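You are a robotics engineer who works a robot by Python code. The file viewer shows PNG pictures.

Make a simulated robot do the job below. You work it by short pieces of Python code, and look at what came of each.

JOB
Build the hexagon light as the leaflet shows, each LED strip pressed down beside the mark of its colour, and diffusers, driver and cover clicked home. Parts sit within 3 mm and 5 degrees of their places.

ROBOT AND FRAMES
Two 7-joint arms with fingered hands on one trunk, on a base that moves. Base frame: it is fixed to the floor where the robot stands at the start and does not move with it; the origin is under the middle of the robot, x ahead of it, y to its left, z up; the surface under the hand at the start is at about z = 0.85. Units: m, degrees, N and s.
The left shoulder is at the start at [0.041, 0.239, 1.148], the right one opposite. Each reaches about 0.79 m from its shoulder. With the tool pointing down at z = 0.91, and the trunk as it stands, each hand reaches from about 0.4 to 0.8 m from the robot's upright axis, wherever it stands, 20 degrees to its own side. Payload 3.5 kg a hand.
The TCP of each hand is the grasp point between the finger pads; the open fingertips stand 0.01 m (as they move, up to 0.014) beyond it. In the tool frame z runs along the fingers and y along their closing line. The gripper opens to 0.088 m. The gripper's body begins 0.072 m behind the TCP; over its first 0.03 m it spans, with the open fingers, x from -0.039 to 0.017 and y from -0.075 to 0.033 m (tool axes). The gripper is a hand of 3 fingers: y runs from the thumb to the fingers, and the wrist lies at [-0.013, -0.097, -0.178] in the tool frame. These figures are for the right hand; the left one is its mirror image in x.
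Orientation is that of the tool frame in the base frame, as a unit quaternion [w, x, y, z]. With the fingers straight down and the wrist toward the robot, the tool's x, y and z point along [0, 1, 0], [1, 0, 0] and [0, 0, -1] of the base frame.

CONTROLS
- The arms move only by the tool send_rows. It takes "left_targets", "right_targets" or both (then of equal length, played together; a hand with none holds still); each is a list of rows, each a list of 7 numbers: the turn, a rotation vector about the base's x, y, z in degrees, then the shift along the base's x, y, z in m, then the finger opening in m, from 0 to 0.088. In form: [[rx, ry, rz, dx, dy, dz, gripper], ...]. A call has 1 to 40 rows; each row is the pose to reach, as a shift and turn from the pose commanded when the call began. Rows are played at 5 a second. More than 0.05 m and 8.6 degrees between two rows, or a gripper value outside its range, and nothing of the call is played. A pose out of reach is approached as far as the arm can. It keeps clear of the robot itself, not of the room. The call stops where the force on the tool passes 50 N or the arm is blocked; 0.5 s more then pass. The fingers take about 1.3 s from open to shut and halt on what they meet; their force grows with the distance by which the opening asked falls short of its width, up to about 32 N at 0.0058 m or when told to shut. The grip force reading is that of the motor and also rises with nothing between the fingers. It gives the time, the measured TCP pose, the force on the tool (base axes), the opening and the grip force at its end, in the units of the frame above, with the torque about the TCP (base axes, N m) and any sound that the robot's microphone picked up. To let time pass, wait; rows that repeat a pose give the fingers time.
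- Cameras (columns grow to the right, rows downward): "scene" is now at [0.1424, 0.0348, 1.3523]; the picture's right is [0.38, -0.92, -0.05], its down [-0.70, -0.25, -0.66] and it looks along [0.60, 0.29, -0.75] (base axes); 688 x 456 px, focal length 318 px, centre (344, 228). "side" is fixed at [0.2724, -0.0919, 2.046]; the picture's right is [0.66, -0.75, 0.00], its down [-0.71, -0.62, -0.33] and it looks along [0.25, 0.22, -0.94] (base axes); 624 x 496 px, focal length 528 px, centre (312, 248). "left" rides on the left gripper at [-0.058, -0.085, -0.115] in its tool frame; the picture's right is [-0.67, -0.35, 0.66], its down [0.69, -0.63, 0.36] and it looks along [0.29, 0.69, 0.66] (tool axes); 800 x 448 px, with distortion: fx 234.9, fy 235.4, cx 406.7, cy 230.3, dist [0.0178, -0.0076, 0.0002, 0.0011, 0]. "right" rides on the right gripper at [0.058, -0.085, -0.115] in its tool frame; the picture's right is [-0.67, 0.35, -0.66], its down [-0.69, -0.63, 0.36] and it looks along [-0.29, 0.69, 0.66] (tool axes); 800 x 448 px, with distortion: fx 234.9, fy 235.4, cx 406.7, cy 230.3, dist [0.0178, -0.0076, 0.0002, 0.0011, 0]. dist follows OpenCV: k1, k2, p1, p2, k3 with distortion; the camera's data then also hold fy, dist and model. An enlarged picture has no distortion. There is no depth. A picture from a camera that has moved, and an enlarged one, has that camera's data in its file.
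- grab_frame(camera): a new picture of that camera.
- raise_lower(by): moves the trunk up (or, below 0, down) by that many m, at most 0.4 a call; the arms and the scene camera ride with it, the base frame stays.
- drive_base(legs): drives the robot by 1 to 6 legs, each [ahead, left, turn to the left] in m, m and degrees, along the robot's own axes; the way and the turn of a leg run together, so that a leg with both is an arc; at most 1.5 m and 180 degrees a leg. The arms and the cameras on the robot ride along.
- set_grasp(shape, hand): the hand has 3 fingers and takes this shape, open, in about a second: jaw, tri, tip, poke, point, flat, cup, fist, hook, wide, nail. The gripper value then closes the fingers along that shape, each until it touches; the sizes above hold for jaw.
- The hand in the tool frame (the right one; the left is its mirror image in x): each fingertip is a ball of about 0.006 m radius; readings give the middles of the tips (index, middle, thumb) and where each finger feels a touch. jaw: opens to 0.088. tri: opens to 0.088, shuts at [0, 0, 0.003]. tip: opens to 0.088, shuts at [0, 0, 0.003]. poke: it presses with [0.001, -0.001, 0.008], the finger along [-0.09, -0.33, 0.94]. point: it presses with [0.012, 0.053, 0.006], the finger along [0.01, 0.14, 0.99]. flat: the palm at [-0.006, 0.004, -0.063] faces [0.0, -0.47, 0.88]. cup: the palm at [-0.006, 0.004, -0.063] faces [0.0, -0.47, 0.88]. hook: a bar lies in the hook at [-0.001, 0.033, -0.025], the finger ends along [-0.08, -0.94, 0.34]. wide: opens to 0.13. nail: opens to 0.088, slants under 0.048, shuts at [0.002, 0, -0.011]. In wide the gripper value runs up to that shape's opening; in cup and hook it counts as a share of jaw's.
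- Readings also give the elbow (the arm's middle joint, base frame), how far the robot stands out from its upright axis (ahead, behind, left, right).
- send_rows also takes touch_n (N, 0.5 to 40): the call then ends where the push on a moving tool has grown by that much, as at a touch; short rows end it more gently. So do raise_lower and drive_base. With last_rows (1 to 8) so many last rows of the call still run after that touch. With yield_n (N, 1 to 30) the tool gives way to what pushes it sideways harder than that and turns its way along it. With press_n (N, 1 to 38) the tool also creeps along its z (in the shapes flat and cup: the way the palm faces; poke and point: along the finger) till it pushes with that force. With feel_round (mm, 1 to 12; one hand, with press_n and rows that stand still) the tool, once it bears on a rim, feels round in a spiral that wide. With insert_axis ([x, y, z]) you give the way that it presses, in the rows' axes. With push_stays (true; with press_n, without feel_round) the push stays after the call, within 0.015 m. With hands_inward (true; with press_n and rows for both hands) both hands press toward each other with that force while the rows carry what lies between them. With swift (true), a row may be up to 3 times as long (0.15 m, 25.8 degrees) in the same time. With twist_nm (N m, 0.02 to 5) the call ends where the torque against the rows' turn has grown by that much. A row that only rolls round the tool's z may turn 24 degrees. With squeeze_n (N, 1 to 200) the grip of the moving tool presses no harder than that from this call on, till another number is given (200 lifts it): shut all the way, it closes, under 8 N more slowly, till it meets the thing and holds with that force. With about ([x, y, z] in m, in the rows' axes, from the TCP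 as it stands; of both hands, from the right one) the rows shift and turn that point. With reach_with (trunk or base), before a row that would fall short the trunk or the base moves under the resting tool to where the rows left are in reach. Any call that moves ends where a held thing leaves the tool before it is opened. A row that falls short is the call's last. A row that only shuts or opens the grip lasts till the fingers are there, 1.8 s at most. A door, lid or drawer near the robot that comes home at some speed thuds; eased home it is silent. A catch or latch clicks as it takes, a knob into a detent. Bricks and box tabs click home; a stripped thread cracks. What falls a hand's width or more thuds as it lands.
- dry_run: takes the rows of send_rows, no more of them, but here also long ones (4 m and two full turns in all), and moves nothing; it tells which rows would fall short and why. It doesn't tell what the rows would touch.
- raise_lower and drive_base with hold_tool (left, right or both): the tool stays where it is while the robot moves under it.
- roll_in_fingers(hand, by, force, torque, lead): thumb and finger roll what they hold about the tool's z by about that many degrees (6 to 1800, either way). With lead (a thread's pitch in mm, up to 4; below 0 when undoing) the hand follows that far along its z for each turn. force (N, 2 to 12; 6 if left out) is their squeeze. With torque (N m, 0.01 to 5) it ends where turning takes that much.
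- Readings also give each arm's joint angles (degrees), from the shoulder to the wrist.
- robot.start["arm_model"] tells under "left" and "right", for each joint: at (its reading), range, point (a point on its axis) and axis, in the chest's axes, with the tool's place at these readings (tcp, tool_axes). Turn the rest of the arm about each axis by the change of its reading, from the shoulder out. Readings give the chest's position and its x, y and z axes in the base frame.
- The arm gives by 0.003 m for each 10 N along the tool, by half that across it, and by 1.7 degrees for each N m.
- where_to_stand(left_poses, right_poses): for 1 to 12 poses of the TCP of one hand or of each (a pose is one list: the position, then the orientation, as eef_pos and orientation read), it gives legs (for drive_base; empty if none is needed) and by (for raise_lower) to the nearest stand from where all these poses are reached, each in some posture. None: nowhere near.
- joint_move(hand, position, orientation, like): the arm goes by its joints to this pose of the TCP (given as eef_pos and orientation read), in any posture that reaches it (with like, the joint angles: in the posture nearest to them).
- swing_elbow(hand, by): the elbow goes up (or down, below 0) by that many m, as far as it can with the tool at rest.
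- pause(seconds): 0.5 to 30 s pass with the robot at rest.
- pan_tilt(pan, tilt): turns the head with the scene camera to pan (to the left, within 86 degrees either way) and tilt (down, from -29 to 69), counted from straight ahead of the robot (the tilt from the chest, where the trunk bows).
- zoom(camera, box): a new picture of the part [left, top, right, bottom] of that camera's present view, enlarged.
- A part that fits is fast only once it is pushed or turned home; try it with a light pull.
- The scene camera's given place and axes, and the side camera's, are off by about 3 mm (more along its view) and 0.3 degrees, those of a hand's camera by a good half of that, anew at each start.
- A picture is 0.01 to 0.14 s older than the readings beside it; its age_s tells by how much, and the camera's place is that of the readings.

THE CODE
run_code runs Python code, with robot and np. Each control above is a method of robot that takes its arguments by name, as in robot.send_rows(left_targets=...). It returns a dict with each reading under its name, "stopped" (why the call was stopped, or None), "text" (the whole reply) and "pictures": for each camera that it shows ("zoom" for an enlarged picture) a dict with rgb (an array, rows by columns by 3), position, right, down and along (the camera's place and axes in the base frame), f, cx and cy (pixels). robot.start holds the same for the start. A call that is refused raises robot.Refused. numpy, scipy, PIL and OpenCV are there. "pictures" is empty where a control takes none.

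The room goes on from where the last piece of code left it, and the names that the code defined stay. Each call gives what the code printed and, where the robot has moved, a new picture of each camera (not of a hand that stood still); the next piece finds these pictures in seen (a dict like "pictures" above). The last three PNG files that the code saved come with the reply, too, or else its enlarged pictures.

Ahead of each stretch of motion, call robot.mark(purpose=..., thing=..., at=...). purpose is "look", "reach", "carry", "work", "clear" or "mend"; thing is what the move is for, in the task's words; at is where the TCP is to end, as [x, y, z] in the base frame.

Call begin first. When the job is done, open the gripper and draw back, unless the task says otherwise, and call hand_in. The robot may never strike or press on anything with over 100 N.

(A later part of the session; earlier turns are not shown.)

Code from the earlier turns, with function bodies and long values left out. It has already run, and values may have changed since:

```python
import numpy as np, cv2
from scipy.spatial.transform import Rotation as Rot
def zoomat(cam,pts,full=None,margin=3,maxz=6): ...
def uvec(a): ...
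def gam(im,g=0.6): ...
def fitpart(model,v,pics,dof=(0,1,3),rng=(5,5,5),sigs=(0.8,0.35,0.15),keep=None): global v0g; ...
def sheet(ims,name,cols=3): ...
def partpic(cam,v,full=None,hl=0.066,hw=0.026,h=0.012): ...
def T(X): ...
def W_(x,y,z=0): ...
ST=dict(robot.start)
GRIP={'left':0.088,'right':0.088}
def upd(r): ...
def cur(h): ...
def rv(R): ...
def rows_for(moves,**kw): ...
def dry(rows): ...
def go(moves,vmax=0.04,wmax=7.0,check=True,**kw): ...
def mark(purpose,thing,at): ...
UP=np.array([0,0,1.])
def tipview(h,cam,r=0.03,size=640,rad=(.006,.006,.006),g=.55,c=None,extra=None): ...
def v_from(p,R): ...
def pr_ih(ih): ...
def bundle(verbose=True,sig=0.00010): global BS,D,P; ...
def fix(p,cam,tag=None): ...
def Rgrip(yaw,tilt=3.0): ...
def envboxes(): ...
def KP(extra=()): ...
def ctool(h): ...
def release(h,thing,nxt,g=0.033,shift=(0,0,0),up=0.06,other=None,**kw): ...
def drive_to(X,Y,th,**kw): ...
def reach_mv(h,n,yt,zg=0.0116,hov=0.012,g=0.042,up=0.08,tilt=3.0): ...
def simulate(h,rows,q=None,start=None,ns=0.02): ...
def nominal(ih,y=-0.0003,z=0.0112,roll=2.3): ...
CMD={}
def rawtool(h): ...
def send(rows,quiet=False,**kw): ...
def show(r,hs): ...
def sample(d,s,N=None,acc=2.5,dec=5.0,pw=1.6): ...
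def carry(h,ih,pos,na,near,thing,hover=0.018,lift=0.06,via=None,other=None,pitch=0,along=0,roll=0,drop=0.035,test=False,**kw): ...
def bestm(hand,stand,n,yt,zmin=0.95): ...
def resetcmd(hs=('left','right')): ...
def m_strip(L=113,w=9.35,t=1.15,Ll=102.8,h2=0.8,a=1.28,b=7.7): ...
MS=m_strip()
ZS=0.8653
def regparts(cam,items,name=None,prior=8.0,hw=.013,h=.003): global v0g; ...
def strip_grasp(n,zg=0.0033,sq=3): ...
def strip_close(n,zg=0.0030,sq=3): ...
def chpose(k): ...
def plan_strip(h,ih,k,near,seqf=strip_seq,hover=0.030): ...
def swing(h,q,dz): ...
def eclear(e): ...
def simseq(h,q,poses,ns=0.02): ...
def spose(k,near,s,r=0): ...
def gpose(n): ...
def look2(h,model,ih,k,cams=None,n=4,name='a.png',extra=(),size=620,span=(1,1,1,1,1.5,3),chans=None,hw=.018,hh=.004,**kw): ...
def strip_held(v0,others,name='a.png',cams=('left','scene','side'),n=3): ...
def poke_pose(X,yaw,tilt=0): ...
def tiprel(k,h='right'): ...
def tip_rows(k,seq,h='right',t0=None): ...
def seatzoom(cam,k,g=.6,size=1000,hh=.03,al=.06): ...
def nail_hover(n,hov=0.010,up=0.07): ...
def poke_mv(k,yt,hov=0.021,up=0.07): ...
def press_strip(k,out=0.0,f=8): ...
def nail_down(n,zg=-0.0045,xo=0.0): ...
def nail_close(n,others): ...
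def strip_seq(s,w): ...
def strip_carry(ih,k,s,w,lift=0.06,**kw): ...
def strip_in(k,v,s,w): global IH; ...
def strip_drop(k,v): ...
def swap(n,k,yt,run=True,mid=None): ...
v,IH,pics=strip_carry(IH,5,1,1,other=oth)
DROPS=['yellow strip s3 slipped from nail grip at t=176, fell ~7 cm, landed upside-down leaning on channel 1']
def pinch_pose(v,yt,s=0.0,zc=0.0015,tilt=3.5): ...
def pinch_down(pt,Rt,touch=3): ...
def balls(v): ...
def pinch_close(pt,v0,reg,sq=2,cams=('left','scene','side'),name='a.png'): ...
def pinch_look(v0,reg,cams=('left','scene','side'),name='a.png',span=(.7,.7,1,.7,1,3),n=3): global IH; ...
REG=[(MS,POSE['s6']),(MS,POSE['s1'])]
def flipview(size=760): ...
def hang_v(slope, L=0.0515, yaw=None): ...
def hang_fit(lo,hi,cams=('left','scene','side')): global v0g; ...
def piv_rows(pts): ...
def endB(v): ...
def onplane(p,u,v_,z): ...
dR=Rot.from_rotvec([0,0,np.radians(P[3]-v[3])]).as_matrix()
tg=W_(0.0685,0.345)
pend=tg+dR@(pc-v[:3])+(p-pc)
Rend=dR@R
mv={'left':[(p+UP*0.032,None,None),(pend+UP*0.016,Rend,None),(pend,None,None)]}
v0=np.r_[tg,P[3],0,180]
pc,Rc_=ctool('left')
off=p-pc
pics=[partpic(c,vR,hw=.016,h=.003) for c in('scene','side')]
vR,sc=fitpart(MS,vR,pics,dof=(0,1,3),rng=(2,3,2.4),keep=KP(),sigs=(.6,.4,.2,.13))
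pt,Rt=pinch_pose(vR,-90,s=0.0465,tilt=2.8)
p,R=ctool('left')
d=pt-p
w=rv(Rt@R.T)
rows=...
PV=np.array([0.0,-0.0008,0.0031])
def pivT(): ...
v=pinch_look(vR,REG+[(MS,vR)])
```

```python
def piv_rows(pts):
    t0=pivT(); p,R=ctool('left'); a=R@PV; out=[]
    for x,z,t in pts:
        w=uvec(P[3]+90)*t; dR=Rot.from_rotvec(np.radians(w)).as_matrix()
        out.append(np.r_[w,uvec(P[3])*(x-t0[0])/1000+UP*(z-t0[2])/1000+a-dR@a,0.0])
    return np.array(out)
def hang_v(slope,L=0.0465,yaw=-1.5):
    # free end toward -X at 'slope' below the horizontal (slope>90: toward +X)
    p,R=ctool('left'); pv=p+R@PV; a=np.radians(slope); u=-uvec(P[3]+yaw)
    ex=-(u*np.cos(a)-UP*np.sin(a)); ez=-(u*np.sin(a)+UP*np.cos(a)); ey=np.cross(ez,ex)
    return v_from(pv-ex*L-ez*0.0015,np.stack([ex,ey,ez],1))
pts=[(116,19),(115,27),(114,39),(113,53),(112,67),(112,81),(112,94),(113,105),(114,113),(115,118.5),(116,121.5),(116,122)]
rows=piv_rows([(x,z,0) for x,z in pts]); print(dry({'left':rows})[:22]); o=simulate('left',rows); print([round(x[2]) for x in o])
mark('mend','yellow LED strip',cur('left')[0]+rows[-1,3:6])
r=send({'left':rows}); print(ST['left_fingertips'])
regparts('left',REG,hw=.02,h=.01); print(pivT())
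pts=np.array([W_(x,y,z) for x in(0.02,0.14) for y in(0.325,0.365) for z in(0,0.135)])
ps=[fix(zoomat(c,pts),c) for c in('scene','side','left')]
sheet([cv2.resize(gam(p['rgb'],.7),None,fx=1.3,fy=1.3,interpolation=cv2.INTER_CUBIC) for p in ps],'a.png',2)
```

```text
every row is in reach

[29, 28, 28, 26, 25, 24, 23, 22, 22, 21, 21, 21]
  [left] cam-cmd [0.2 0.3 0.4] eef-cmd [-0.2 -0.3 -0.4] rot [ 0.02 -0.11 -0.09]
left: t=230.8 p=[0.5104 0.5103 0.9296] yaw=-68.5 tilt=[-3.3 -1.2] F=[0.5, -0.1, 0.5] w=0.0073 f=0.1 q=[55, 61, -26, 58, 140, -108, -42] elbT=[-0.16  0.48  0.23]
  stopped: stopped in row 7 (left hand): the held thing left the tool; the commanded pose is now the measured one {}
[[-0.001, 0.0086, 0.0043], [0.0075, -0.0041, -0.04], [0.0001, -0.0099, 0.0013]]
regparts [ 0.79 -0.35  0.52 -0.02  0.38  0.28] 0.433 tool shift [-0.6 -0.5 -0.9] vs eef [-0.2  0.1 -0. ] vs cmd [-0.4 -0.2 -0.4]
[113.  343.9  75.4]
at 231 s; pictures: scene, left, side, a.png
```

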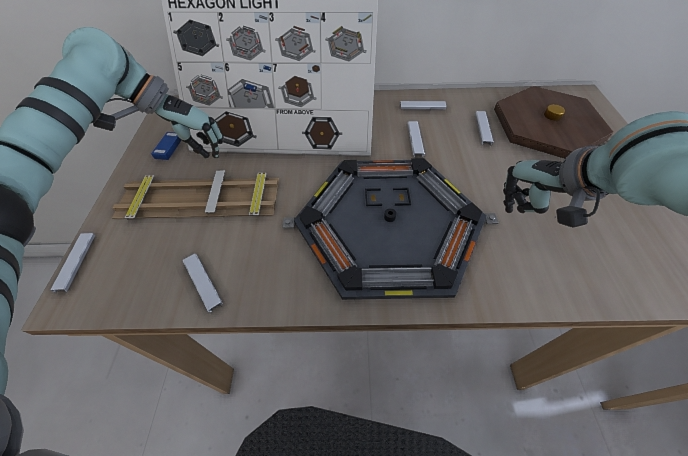

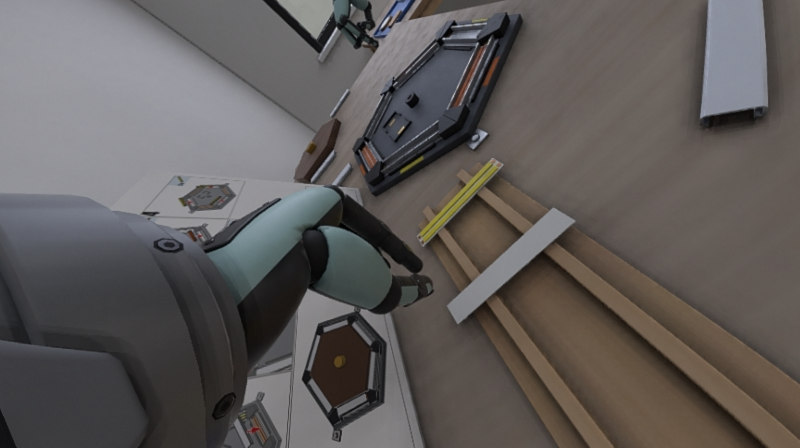

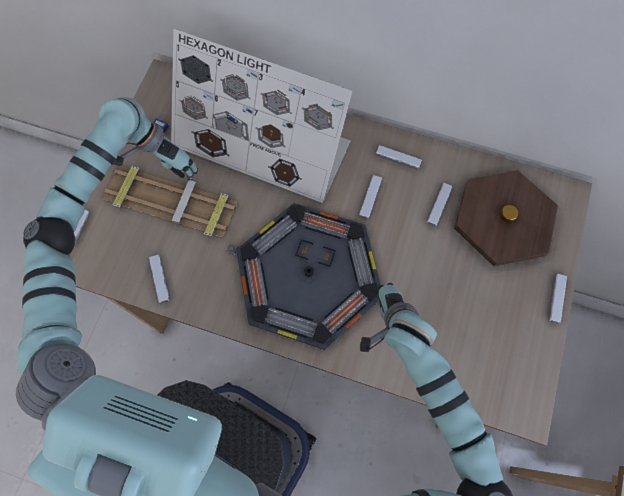

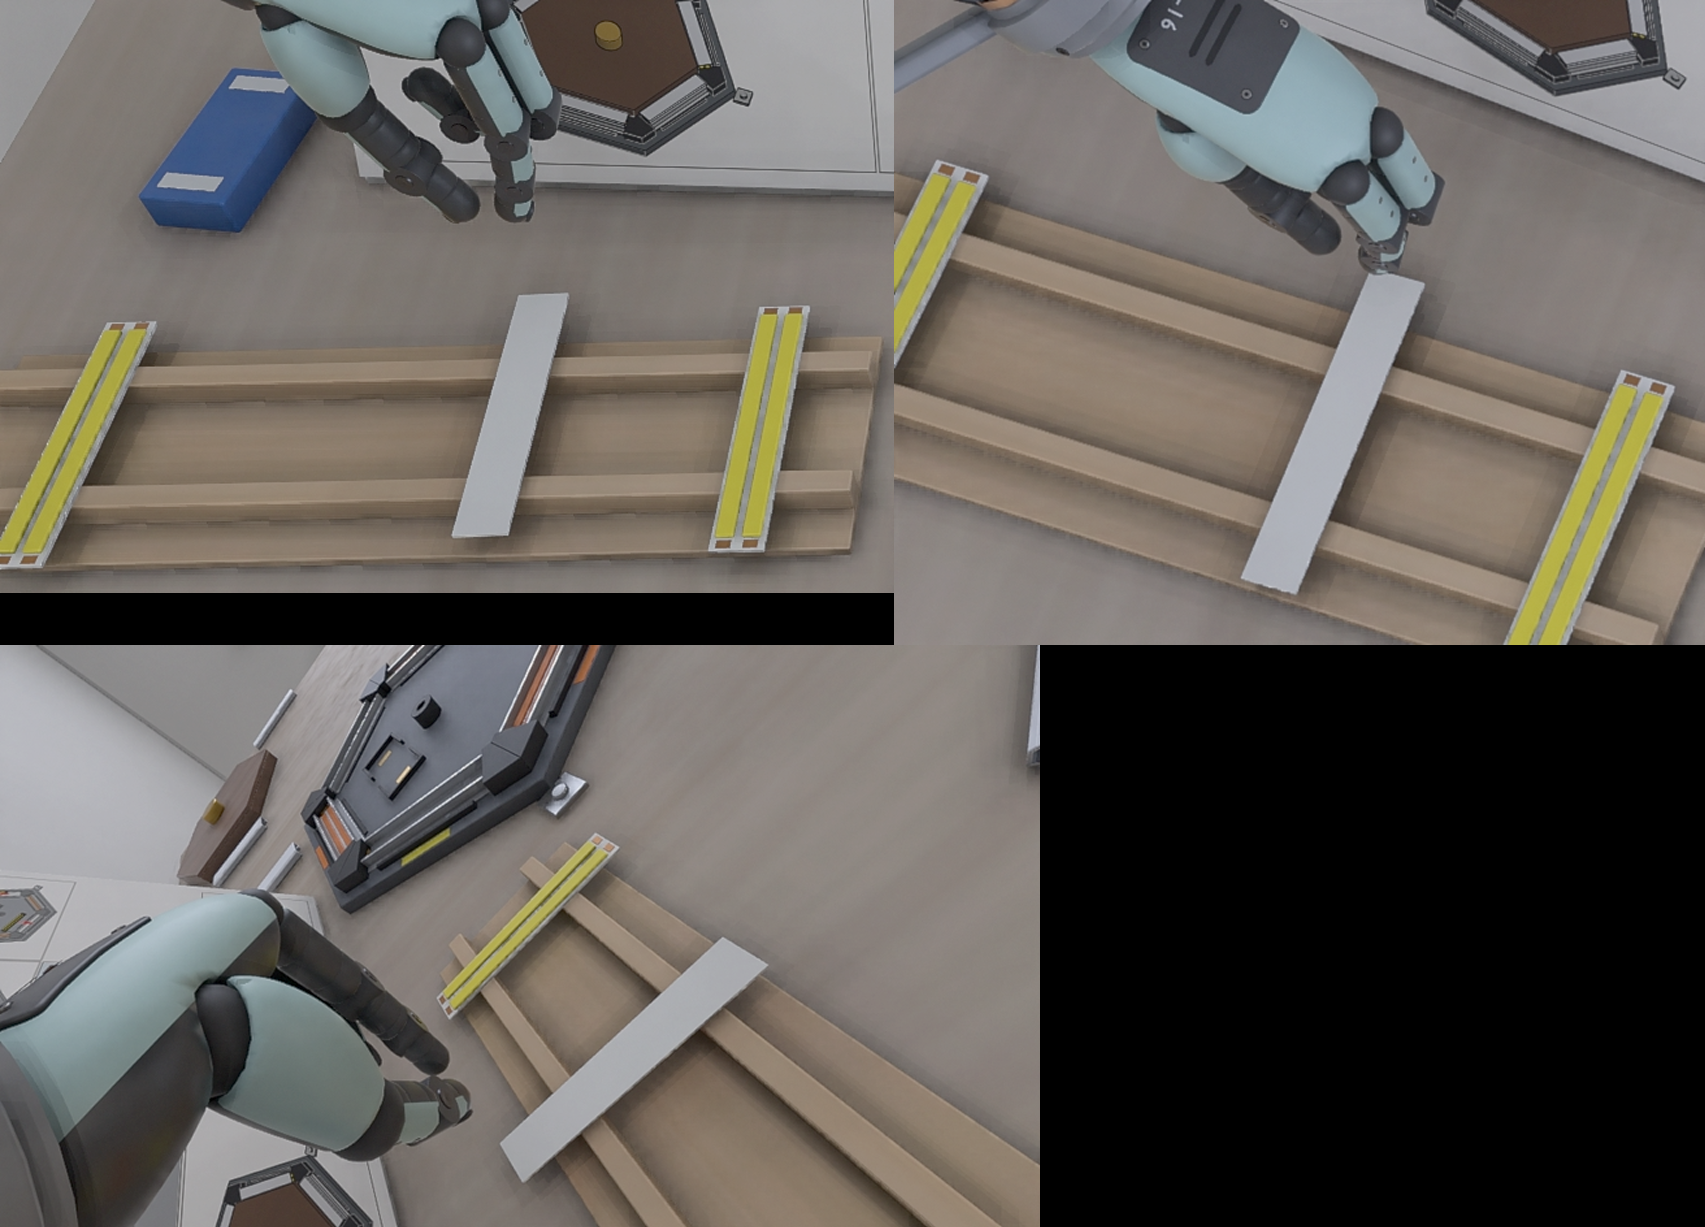

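```python
DROPS.append('tip pinch lost the strip twice while lifting its end (from table ~1 cm, from rack ~4 cm); it stayed white side up')
resetcmd()
v0=vR.copy(); v0[:2]=W_(0.0755,0.334)[:2]
pics=[partpic(c,v0,hw=.02,h=.003) for c in('scene','side')]
vR,sc=fitpart(MS,v0,pics,dof=(0,1,3),rng=(5,5,4),keep=KP(),sigs=(.8,.4,.2,.13)); print(sc,T(vR[:3])*1000,vR[3]-P[3])
Rt=Rgrip(vR[3]-90,0.5); c=vR[:3]+uvec(vR[3])*(0.072-T(vR[:3])[0]); c[2]=ZS
IDX=np.array([-0.001,0.0212,-0.0098])   # index ball at opening 0.030
yv=uvec(vR[3]+90)
def idx_pose(y,z): return c+yv*(y-9.35)/1000+UP*z/1000-Rt@IDX
pt=idx_pose(-7.5,-3.8); print(T(pt)*1000)
mark('mend','yellow LED strip',pt)
r=upd(robot.set_grasp(shape='nail',hand='left')); GRIP['left']=0.088
p,R=cur('left'); regparts('left',REG+[(MS,vR)],hw=.02,h=.01); pc,Rc_=ctool('left'); off=p-pc
r=go({'left':[(pt+off+UP*0.05,Rt@Rc_.T@R,0.030),(pt+off+UP*0.022,None,None)]},vmax=0.018); print(ST['left_fingertips'])
regparts('left',REG+[(MS,vR)],hw=.02,h=.01); print((pt-ctool('left')[0])*1000,balls(vR))
sheet([tipview('left',cam,r=0.03,size=800) for cam in ('scene','left')],'a.png',2)
```

```text
0.48960145216946616 [ 75.1 346.9  17.2] 1.602681577853275
[ 72.8 351.1   0.4]
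regparts [ 1.47 -1.93  0.15 -1.38 -0.26  0.56] 0.441 tool shift [-1.4 -0.8 -0.4] vs eef [-0.7  0.   0.2] vs cmd [-1.4 -0.9 -0.3]
  [left] cam-cmd [-0.1 -2.4 -0.2] eef-cmd [-0.5 -2.2  1.6] rot [-0.19  0.09 -0.08]
left: t=241.4 p=[0.4711 0.5008 0.8754] yaw=-65.8 tilt=[-0.8 -0.1] F=[0.7, -0.3, 0.1] w=0.0321 f=0.0 q=[42, 63, -23, 72, 133, -97, -43] elbT=[-0.2   0.51  0.2 ]
[[-0.0013, 0.0206, -0.0117], [0.0074, -0.0042, -0.0407], [-0.0014, -0.0233, -0.0118]]
regparts [ 1.21 -0.19 -0.11 -0.39  0.14 -0.49] 0.434 tool shift [-1.1  0.2 -0.8] vs eef [-0.6 -0.1 -2.5] vs cmd [-1.1 -2.2 -1. ]
[ -0.2778   1.3633 -21.3589] [[-3.6, 17.5, -16.6], [-3.7, -26.4, -16.1]]
at 241 s; pictures: scene, left, side, a.png
```

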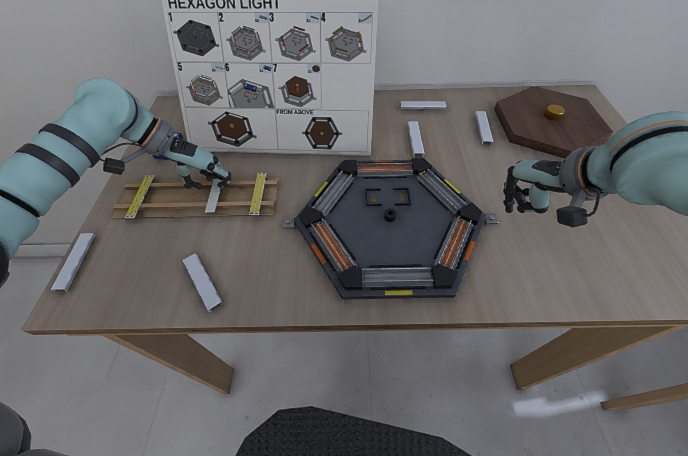

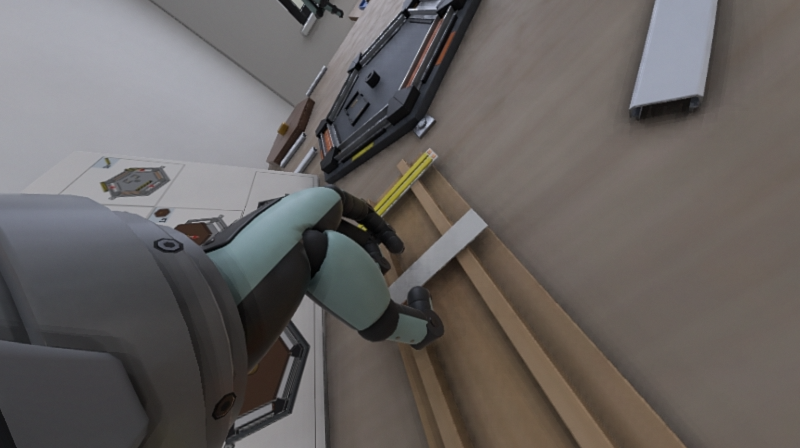

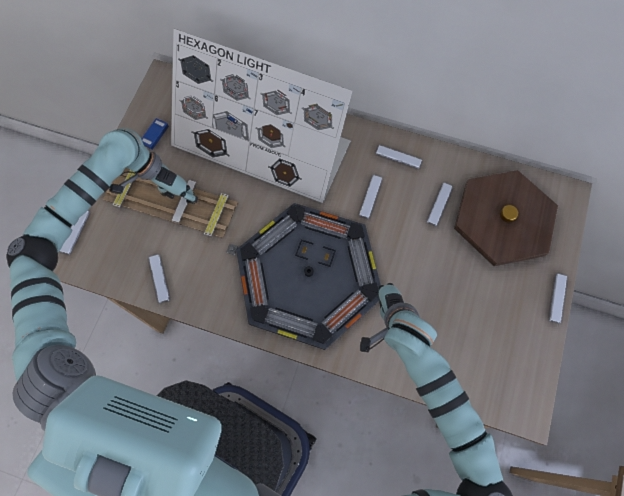

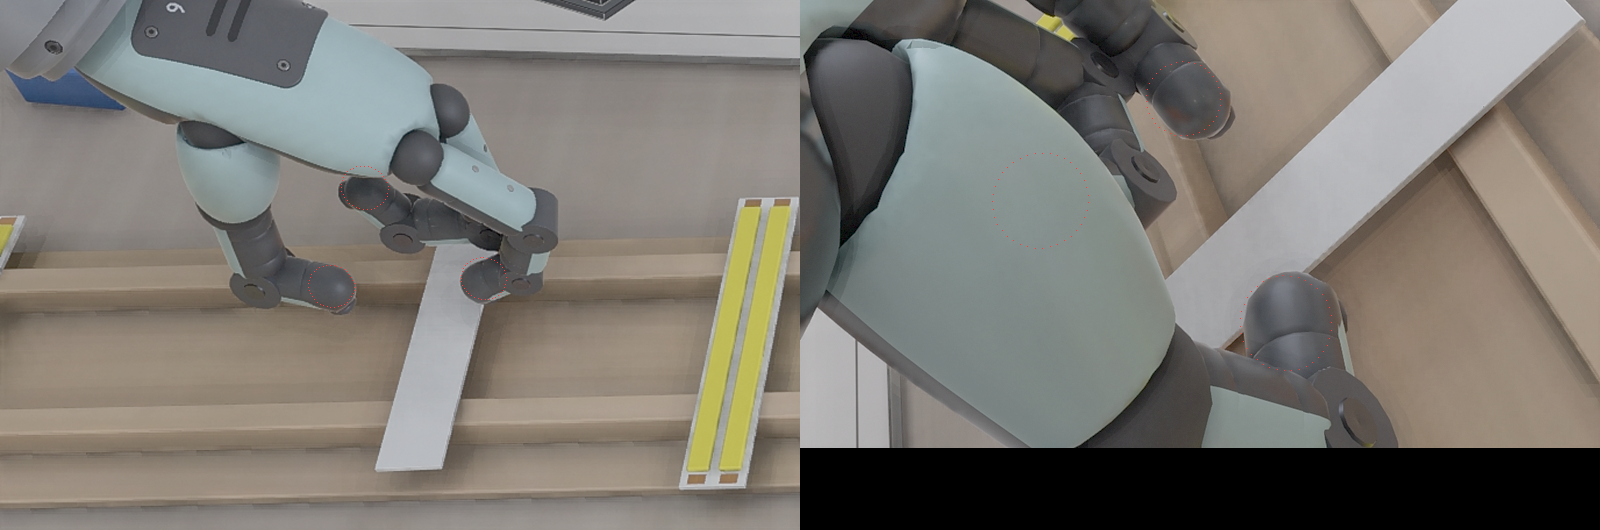

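```python
h='left'; p,R=ctool(h); d=pt-p; w=rv(Rt@R.T); g=GRIP[h]
rows=[np.r_[w*min(1,f*2),d[:2]*min(1,f*2),d[2]*f,g] for f in(.2,.45,.7,.88,.97,1.03)]
r=send({h:np.array(rows)},touch_n=3.5); print(ST['left_fingertips'])
regparts('left',REG+[(MS,vR)],hw=.02,h=.01); print((pt-ctool('left')[0])*1000,balls(vR))
sheet([tipview('left',cam,r=0.03,size=800) for cam in ('scene','left')],'a.png',2)
```

```text
[left] cam-cmd [-1.  -2.1 -0.3] eef-cmd [-0.3 -1.1 -1.2] rot [-0.1   0.18 -0.19]
left: t=243.1 p=[0.471  0.5032 0.8506] yaw=-65.9 tilt=[-0.3 -0.4] F=[-0.2, -0.2, 0.3] w=0.0305 f=0.0 q=[40, 62, -23, 71, 130, -95, -46] elbT=[-0.2   0.51  0.19]
[[-0.0004, 0.0201, -0.01], [0.0082, -0.0027, -0.0394], [-0.0008, -0.0218, -0.012]]
regparts [ 0.86 -0.63  0.47 -1.13 -0.05  0.21] 0.43 tool shift [-0.4 -0.1 -0.8] vs eef [-1.1 -1.   0.2] vs cmd [-1.4 -2.2 -1.1]
[ 0.2819 -0.0545  0.7365] [[-2.8, 15.6, 7.4], [-3.1, -26.3, 5.6]]
at 243 s; pictures: scene, left, side, a.png
```

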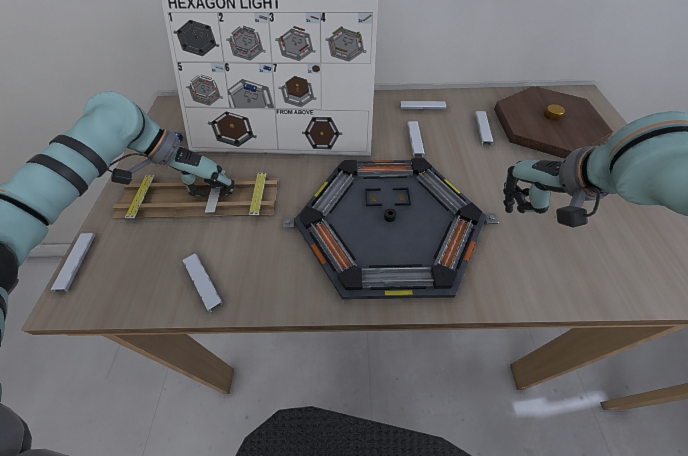

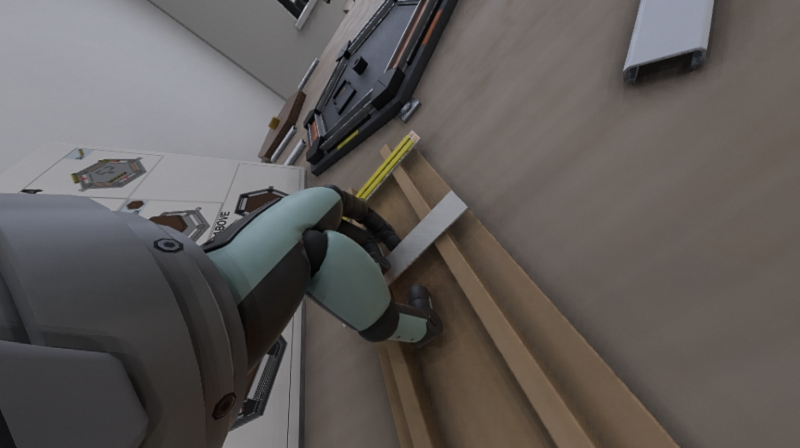

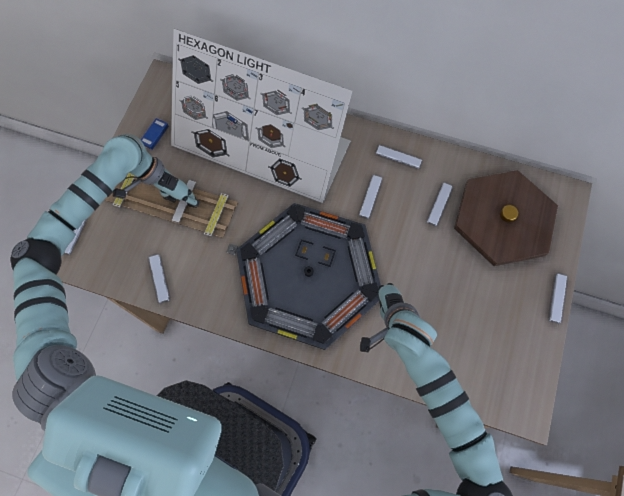

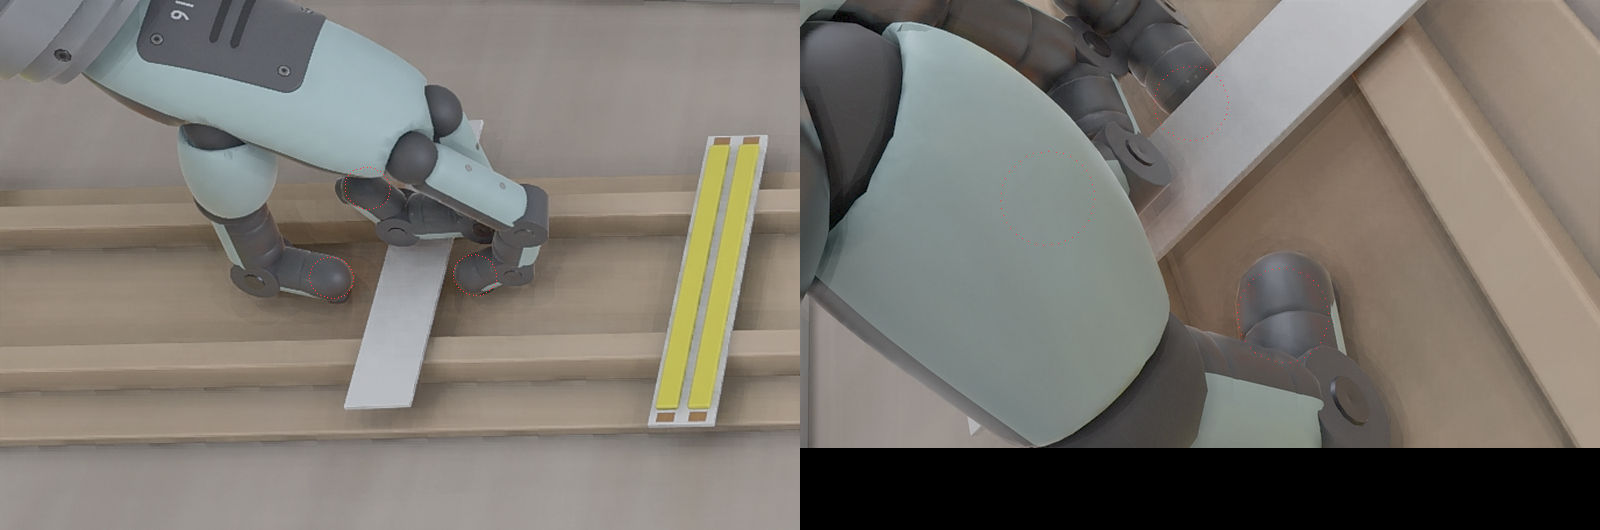

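```python
y0,z0=-6.8,-4.4
pts=[(-4.5,-4.4),(-1.5,-4.3),(0.3,-2.4),(2.2,0.5),(5.3,4.4),(9.0,7.8),(13,10.4),(17.5,12.1),(22,12.8),(26.5,13),(29.5,13.2),(30.5,13.3)]
rows=np.array([np.r_[0,0,0,yv*(y-y0)/1000+UP*(z-z0)/1000,GRIP['left']] for y,z in pts])
mark('mend','yellow LED strip',cur('left')[0]+rows[-1,3:6])
r=send({'left':rows}); print(ST['left_fingertips'])
sheet([tipview('left',cam,r=0.045,size=800) for cam in ('scene','left')],'a.png',2)
```

```text
[left] cam-cmd [-0.2 -3.3  0.7] eef-cmd [ 0.3 -3.1 -0.4] rot [-0.1   0.19 -0.18]
left: t=246.5 p=[0.4562 0.5352 0.8691] yaw=-65.9 tilt=[-0.2 -0.3] F=[0.1, -0.1, 0.3] w=0.0305 f=0.0 q=[40, 65, -22, 68, 135, -100, -47] elbT=[-0.21  0.52  0.2 ]
[[-0.0004, 0.0201, -0.01], [0.0082, -0.0027, -0.0394], [-0.0008, -0.0218, -0.012]]
at 247 s; pictures: scene, left, side, a.png
```

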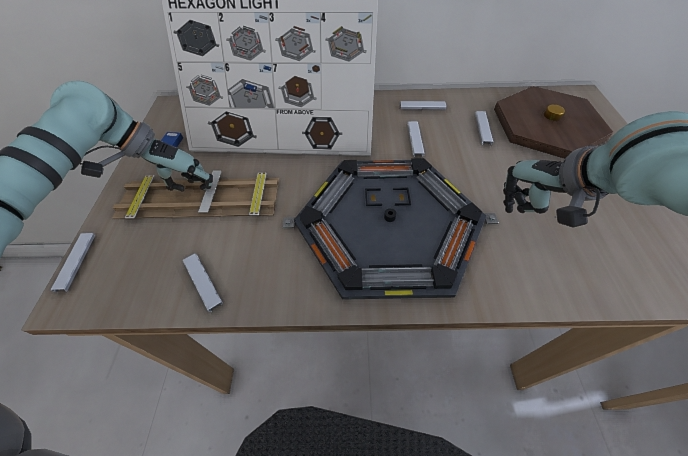

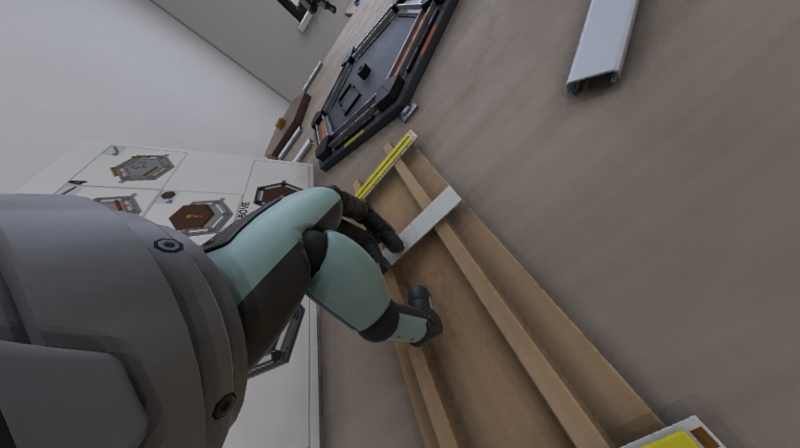

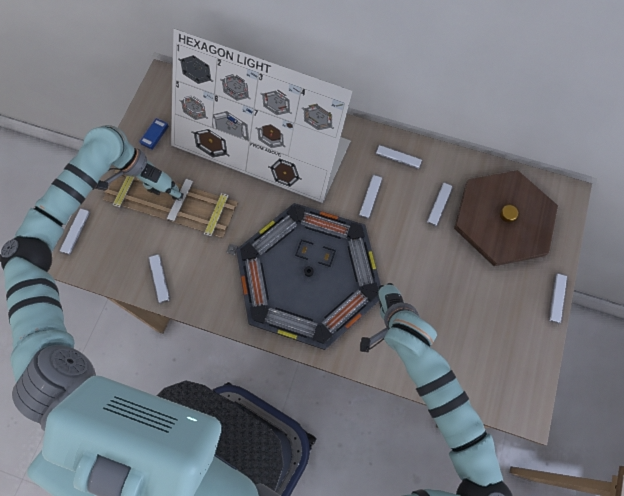

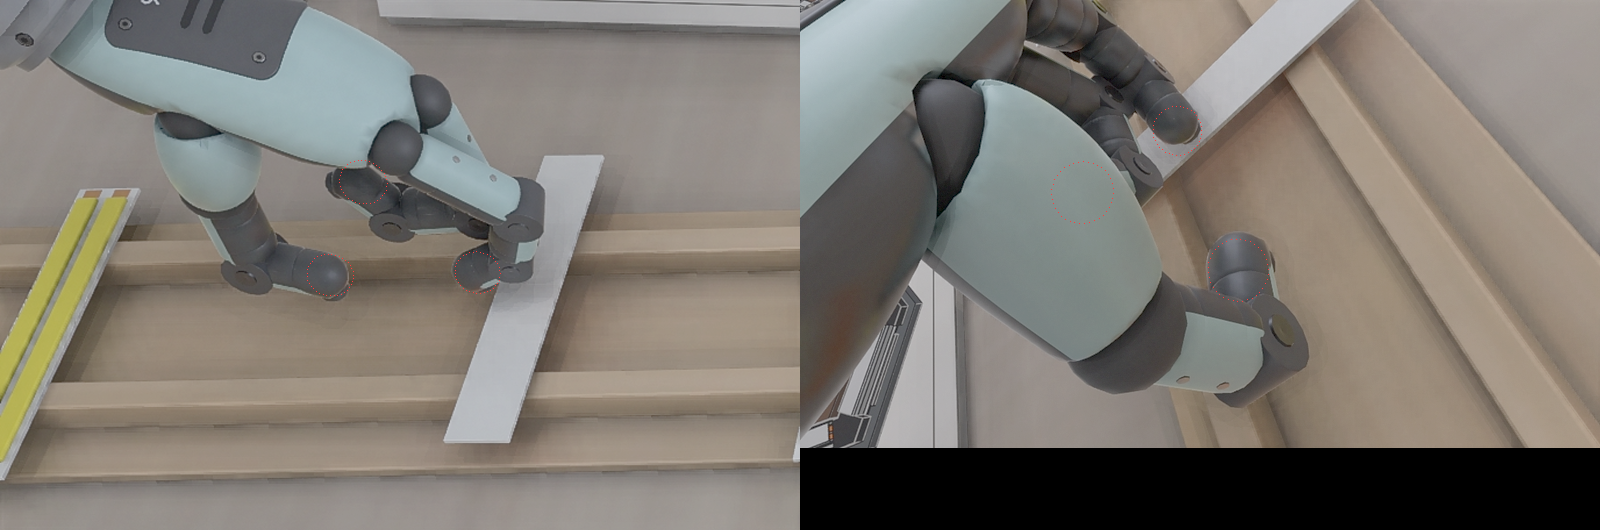

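```python
resetcmd()
v0=vR.copy(); v0[:2]+=yv[:2]*0.011
pics=[partpic(c_,v0,hw=.02,h=.003) for c_ in('scene','side')]
vR,sc=fitpart(MS,v0,pics,dof=(0,1,3),rng=(3,4,4),keep=KP(),sigs=(.8,.4,.2,.13)); print(sc,T(vR[:3])*1000,vR[3]-P[3])
regparts('left',REG+[(MS,vR)],hw=.02,h=.01)
yv=uvec(vR[3]+90); c=vR[:3]+uvec(vR[3])*(0.072-T(vR[:3])[0]); c[2]=ZS
def tipsT(g): 
    a=0.0069+0.465*g; return np.array([-0.001,a-0.0006,-0.0099]),np.array([-0.001,-a-0.0006,-0.0119])
def roll_pose(y,z,tilt,g):
    # pose that puts the index ball at (y from the strip's middle, z over the rails)
    R=Rgrip(vR[3]-90,tilt); i,t=tipsT(g); p=c+yv*y/1000+UP*z/1000-R@i; th=p+R@t-c
    return p,R,(round(th@yv*1000,1),round(th[2]*1000,1))
for y,z,tl,g in((-17,-4.4,-21,0.021),(-11,-4.4,-21,0.011),(-7.2,2.3,-21,0.0025)): print(roll_pose(y,z,tl,g)[2])
pt,Rt,_=roll_pose(-17,-4.4,-21,0.021); p,R=cur('left'); pc,Rc_=ctool('left'); off=p-pc
mv={'left':[(pt+off+UP*0.024,Rt@Rc_.T@R,0.021),(pt+off+UP*0.016,None,None)]}; rows=rows_for(mv,vmax=0.02,wmax=5); o=simulate('left',rows['left']); print(len(o),[round(x[2]) for x in o],o[-1][0].round(),dry(rows)[:22])
mark('mend','yellow LED strip',pt)
r=go(mv,vmax=0.02,wmax=5); print(ST['left_fingertips'])
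regparts('left',REG+[(MS,vR)],hw=.02,h=.01); print((pt-ctool('left')[0])*1000,balls(vR))
sheet([tipview('left',cam,r=0.03,size=800) for cam in ('scene','left')],'a.png',2)
```

```text
0.4817883540491081 [ 75.3 356.9  17.2] -1.179760924301469
regparts [ 0.16 -0.62 -1.2  -2.35  0.97  0.98] 0.43 tool shift [-1.   1.5  0.2] vs eef [-1.5  1.3  1.4] vs cmd [-1.   1.5  0.2]
(np.float64(13.4), np.float64(9.4))
(np.float64(10.7), np.float64(6.1))
(np.float64(7.1), np.float64(9.9))
9 [30, 32, 35, 39, 41, 43, 44, 45, 45] [  50.   64.  -34.   77.  119. -103.  -30.] every row is in reach

  [left] cam-cmd [-0.2  1.7 -0.4] eef-cmd [ 0.7  0.8 -1.1] rot [ 0.35 -0.41  0.03]
left: t=248.6 p=[0.4692 0.5083 0.8721] yaw=-68.3 tilt=[19.2  7.3] F=[0.5, 0.0, -0.2] w=0.0221 f=0.1 q=[50, 64, -34, 78, 119, -103, -30] elbT=[-0.18  0.5   0.22]
[[-0.0021, 0.0169, -0.0101], [0.0072, -0.003, -0.0388], [-0.0013, -0.0179, -0.0118]]
regparts [ 0.66 -0.37  0.38 -0.74  0.02  0.1 ] 0.455 tool shift [-0.4  0.2 -0.6] vs eef [-1.2  1.1  0.1] vs cmd [-0.6  1.9 -1. ]
[ -0.4372  -0.3575 -14.802 ] [[-3.9, 17.7, -7.4], [-3.2, -14.3, -21.3]]
at 249 s; pictures: scene, left, side, a.png
```

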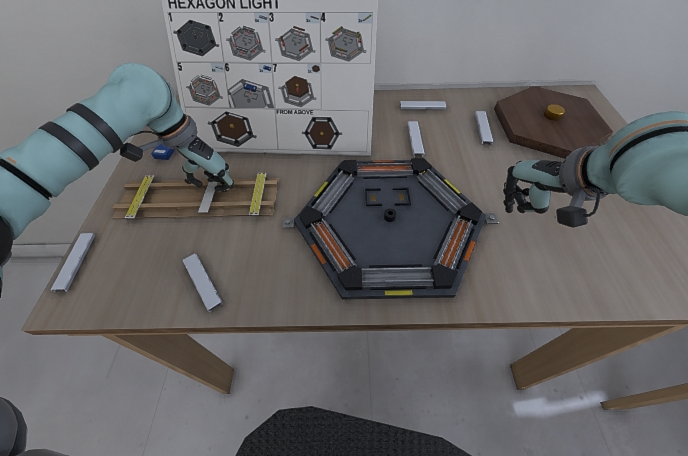

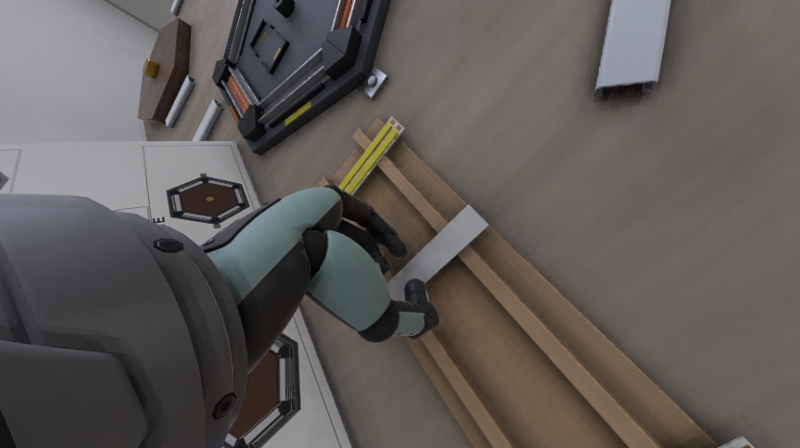

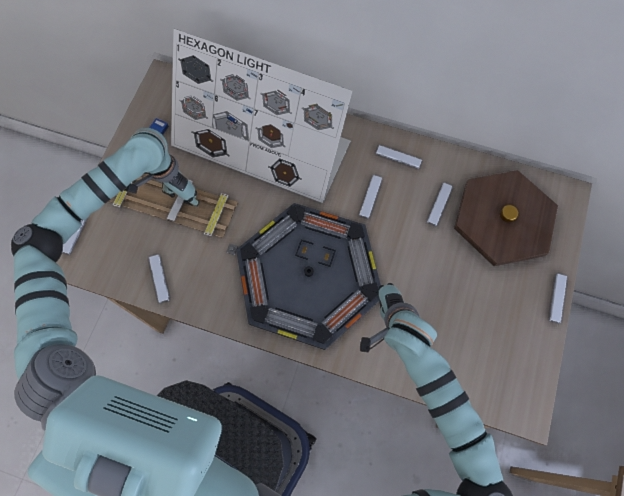

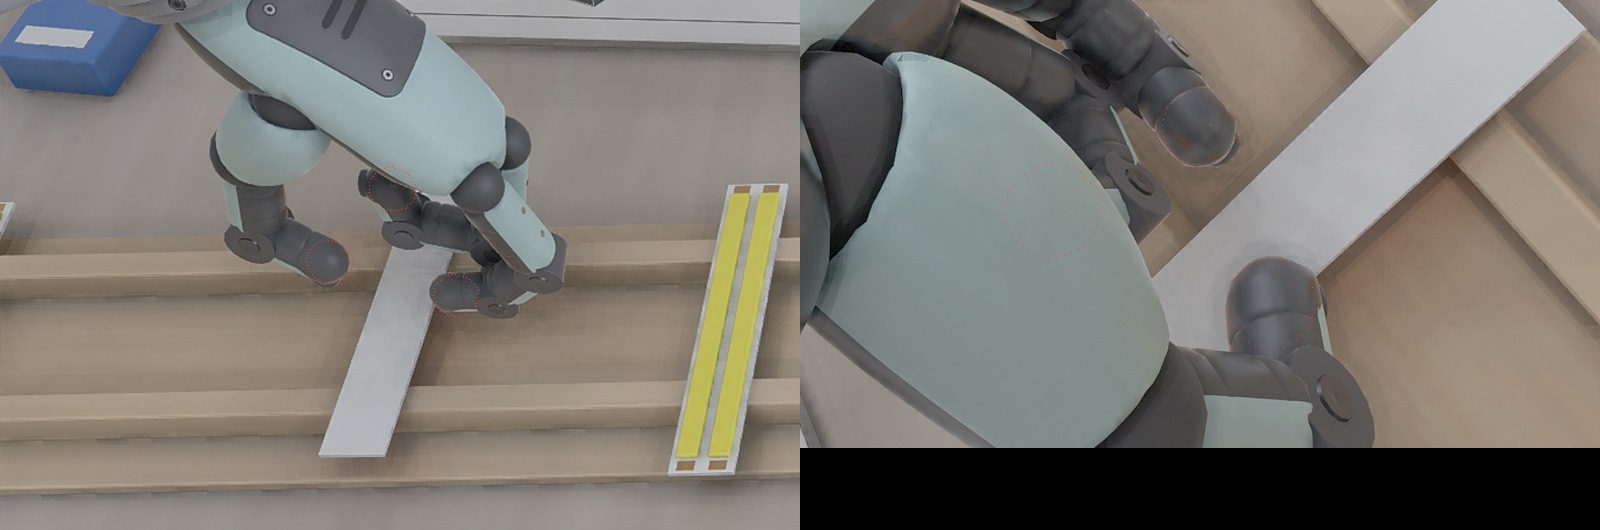

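```python
h='left'; p,R=ctool(h); d=pt-p; w=rv(Rt@R.T); g=GRIP[h]
rows=[np.r_[w*min(1,f*2),d[:2]*min(1,f*2),d[2]*f,g] for f in(.25,.55,.8,.95,1.05,1.13,1.21,1.29)]
r=send({h:np.array(rows)},touch_n=3.5); print(ST['left_fingertips'])
regparts('left',REG+[(MS,vR)],hw=.02,h=.01); print((pt-ctool('left')[0])*1000,balls(vR))
sheet([tipview('left',cam,r=0.03,size=800) for cam in ('scene','left')],'a.png',2)
```

```text
[left] cam-cmd [0.2 0.6 0. ] eef-cmd [ 0.9  0.1 -0. ] rot [ 0.33 -0.17  0.15]
left: t=250.6 p=[0.469  0.5073 0.8577] yaw=-68.5 tilt=[19.4  8. ] F=[0.5, 1.1, 1.7] w=0.0222 f=0.1 q=[49, 63, -34, 77, 118, -102, -31] elbT=[-0.18  0.5   0.21]
  stopped: stopped in row 8 (left hand): the force on the tool changed by as much as was asked; the commanded pose now li {'left_touch': [[-0.0004, 0.0322, -0.0114], None, None]}
[[-0.0023, 0.0164, -0.0111], [0.0072, -0.003, -0.0388], [-0.0013, -0.0179, -0.0118]]
regparts [ 0.77 -0.02  0.27  0.09  0.77 -0.12] 0.445 tool shift [-1.   0.2 -0.8] vs eef [-1.7  0.7 -0.8] vs cmd [-0.8  0.8 -0.8]
[0.2587 1.1011 0.4662] [[-5.2, 18.7, 6.9], [-4.1, -13.1, -6.1]]
at 251 s; pictures: scene, left, side, a.png
```

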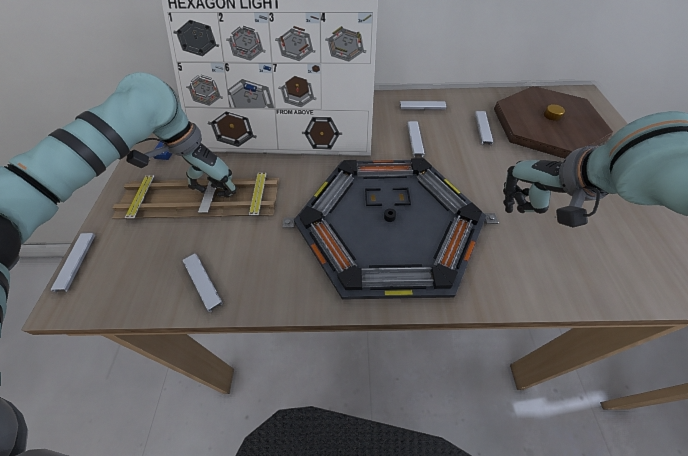

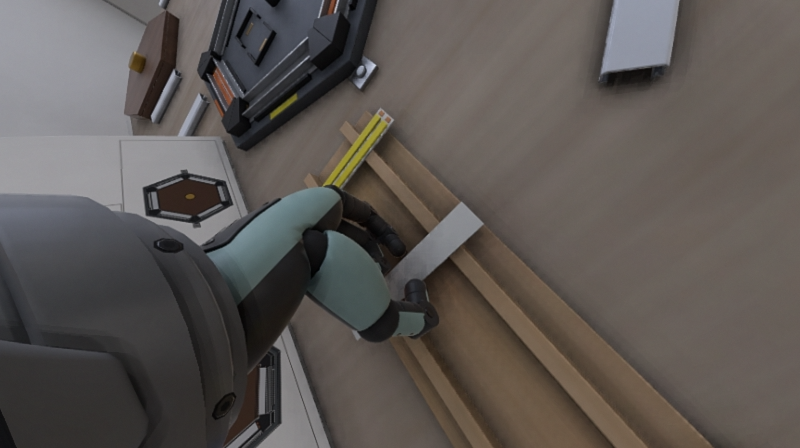

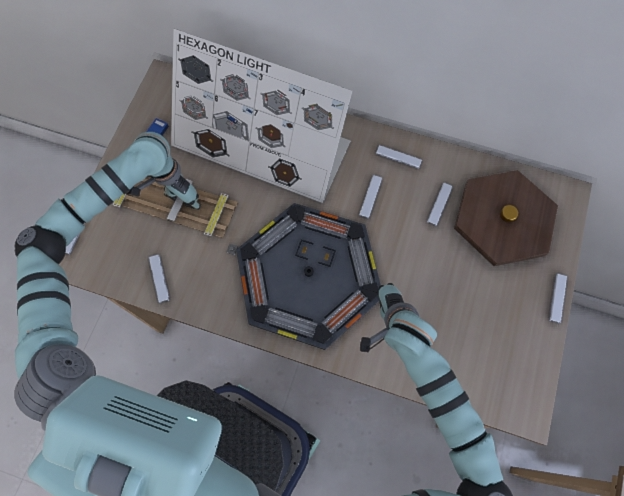

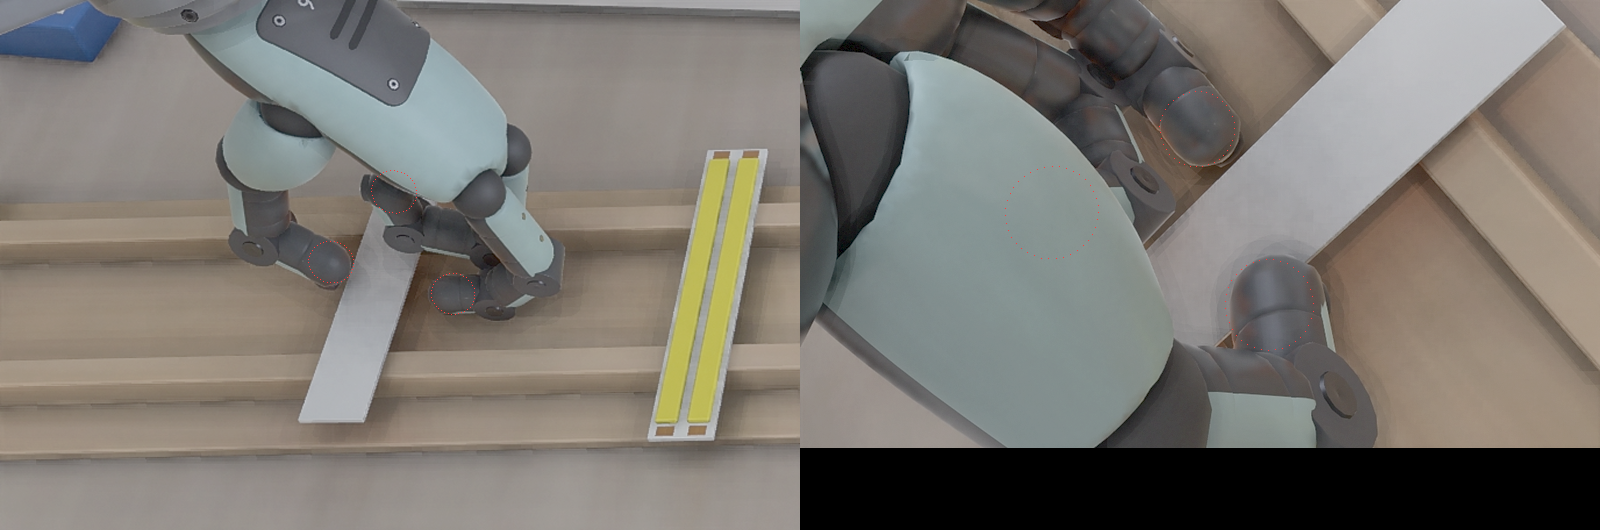

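```python
def two_balls(iy,iz,ty,tz):
    Dd=np.hypot(ty-iy,tz-iz); g=max(0,(np.sqrt(Dd**2-2.2**2)-12.6)/1020); a=np.sqrt(Dd**2-2.2**2)/2000
    tilt=-(np.degrees(np.arctan2(tz-iz,ty-iy))-np.degrees(np.arcsin(2.2/Dd)))
    R=Rgrip(vR[3]-90,tilt); i=np.array([-0.0015,a-0.0008,-0.0099]); return c+yv*iy/1000+UP*iz/1000-R@i,R,g,tilt
pc,Rc_=ctool('left'); p0,R0=CMD['left']
way=[(-18,-3.8,14.3,7.3),(-17,-3.9,15,5.5),(-12.5,-3.9,15,5.5),(-9.5,-3.8,14.9,5.5),(-7.3,-3.5,14.7,5.5),(-5.5,-2,14.5,5.7),(-4,0,14.3,6),(-2.6,2.3,14.1,6.6),(-1.5,4.5,14,7.3),(-0.7,6.6,13.7,7.9),(-0.2,8,13.3,8.2)]
rows=[]
for q in way:
    p_,R_,g,tl=two_balls(*q); rows.append(np.r_[rv(R_@Rc_.T),p_-pc,g]); print(round(tl,1),round(g*1000,1),((p_-pc)*1000).round(1))
rows=np.array(rows); rows[-1,6]=0; print(dry({'left':rows})[:22])
mark('mend','yellow LED strip',cur('left')[0]+rows[-1,3:6])
r=send({'left':rows},squeeze_n=2); print(ST['left_fingertips'])
sheet([tipview('left',cam,r=0.045,size=800) for cam in ('scene','left')],'a.png',2)
```

```text
-15.3 21.1 [ 1.2  0.1 -0.7]
-12.6 20.3 [ 1.1  0.4 -1.8]
-14.5 16.1 [ 0.1  2.9 -1.7]
-16.0 13.2 [-0.5  4.5 -1.6]
-16.9 10.9 [-1.   5.6 -1.4]
-15.2 8.5 [-1.1  6.  -0.6]
-11.6 6.4 [-1.1  6.   0.4]
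-7.1 4.4 [-1.   5.7  1.8]
-2.2 2.9 [-0.9  5.3  3.2]
3.6 1.7 [-0.6  4.5  4.7]
8.5 0.7 [-0.2  3.7  5.7]
every row is in reach

  [left] cam-cmd [-0.4  1.4  0.5] eef-cmd [ 1.3  1.6 -0.6] rot [ 0.17 -0.11  0.17]
left: t=253.2 p=[0.4691 0.5125 0.8628] yaw=-68.5 tilt=[-8.  -3.4] F=[-0.2, -1.0, 0.7] w=0.0002 f=2.1 q=[40, 61, -20, 64, 140, -101, -52] elbT=[-0.2   0.51  0.19]
  stopped:  {'left_touch': [[-0.0033, 0.0002, -0.0108], None, [-0.0017, -0.0025, -0.0106]]}
[[-0.0027, 0.0037, -0.0105], [0.0071, -0.0032, -0.0396], [-0.0016, -0.0076, -0.0109]]
at 253 s; pictures: scene, left, side, a.png
```

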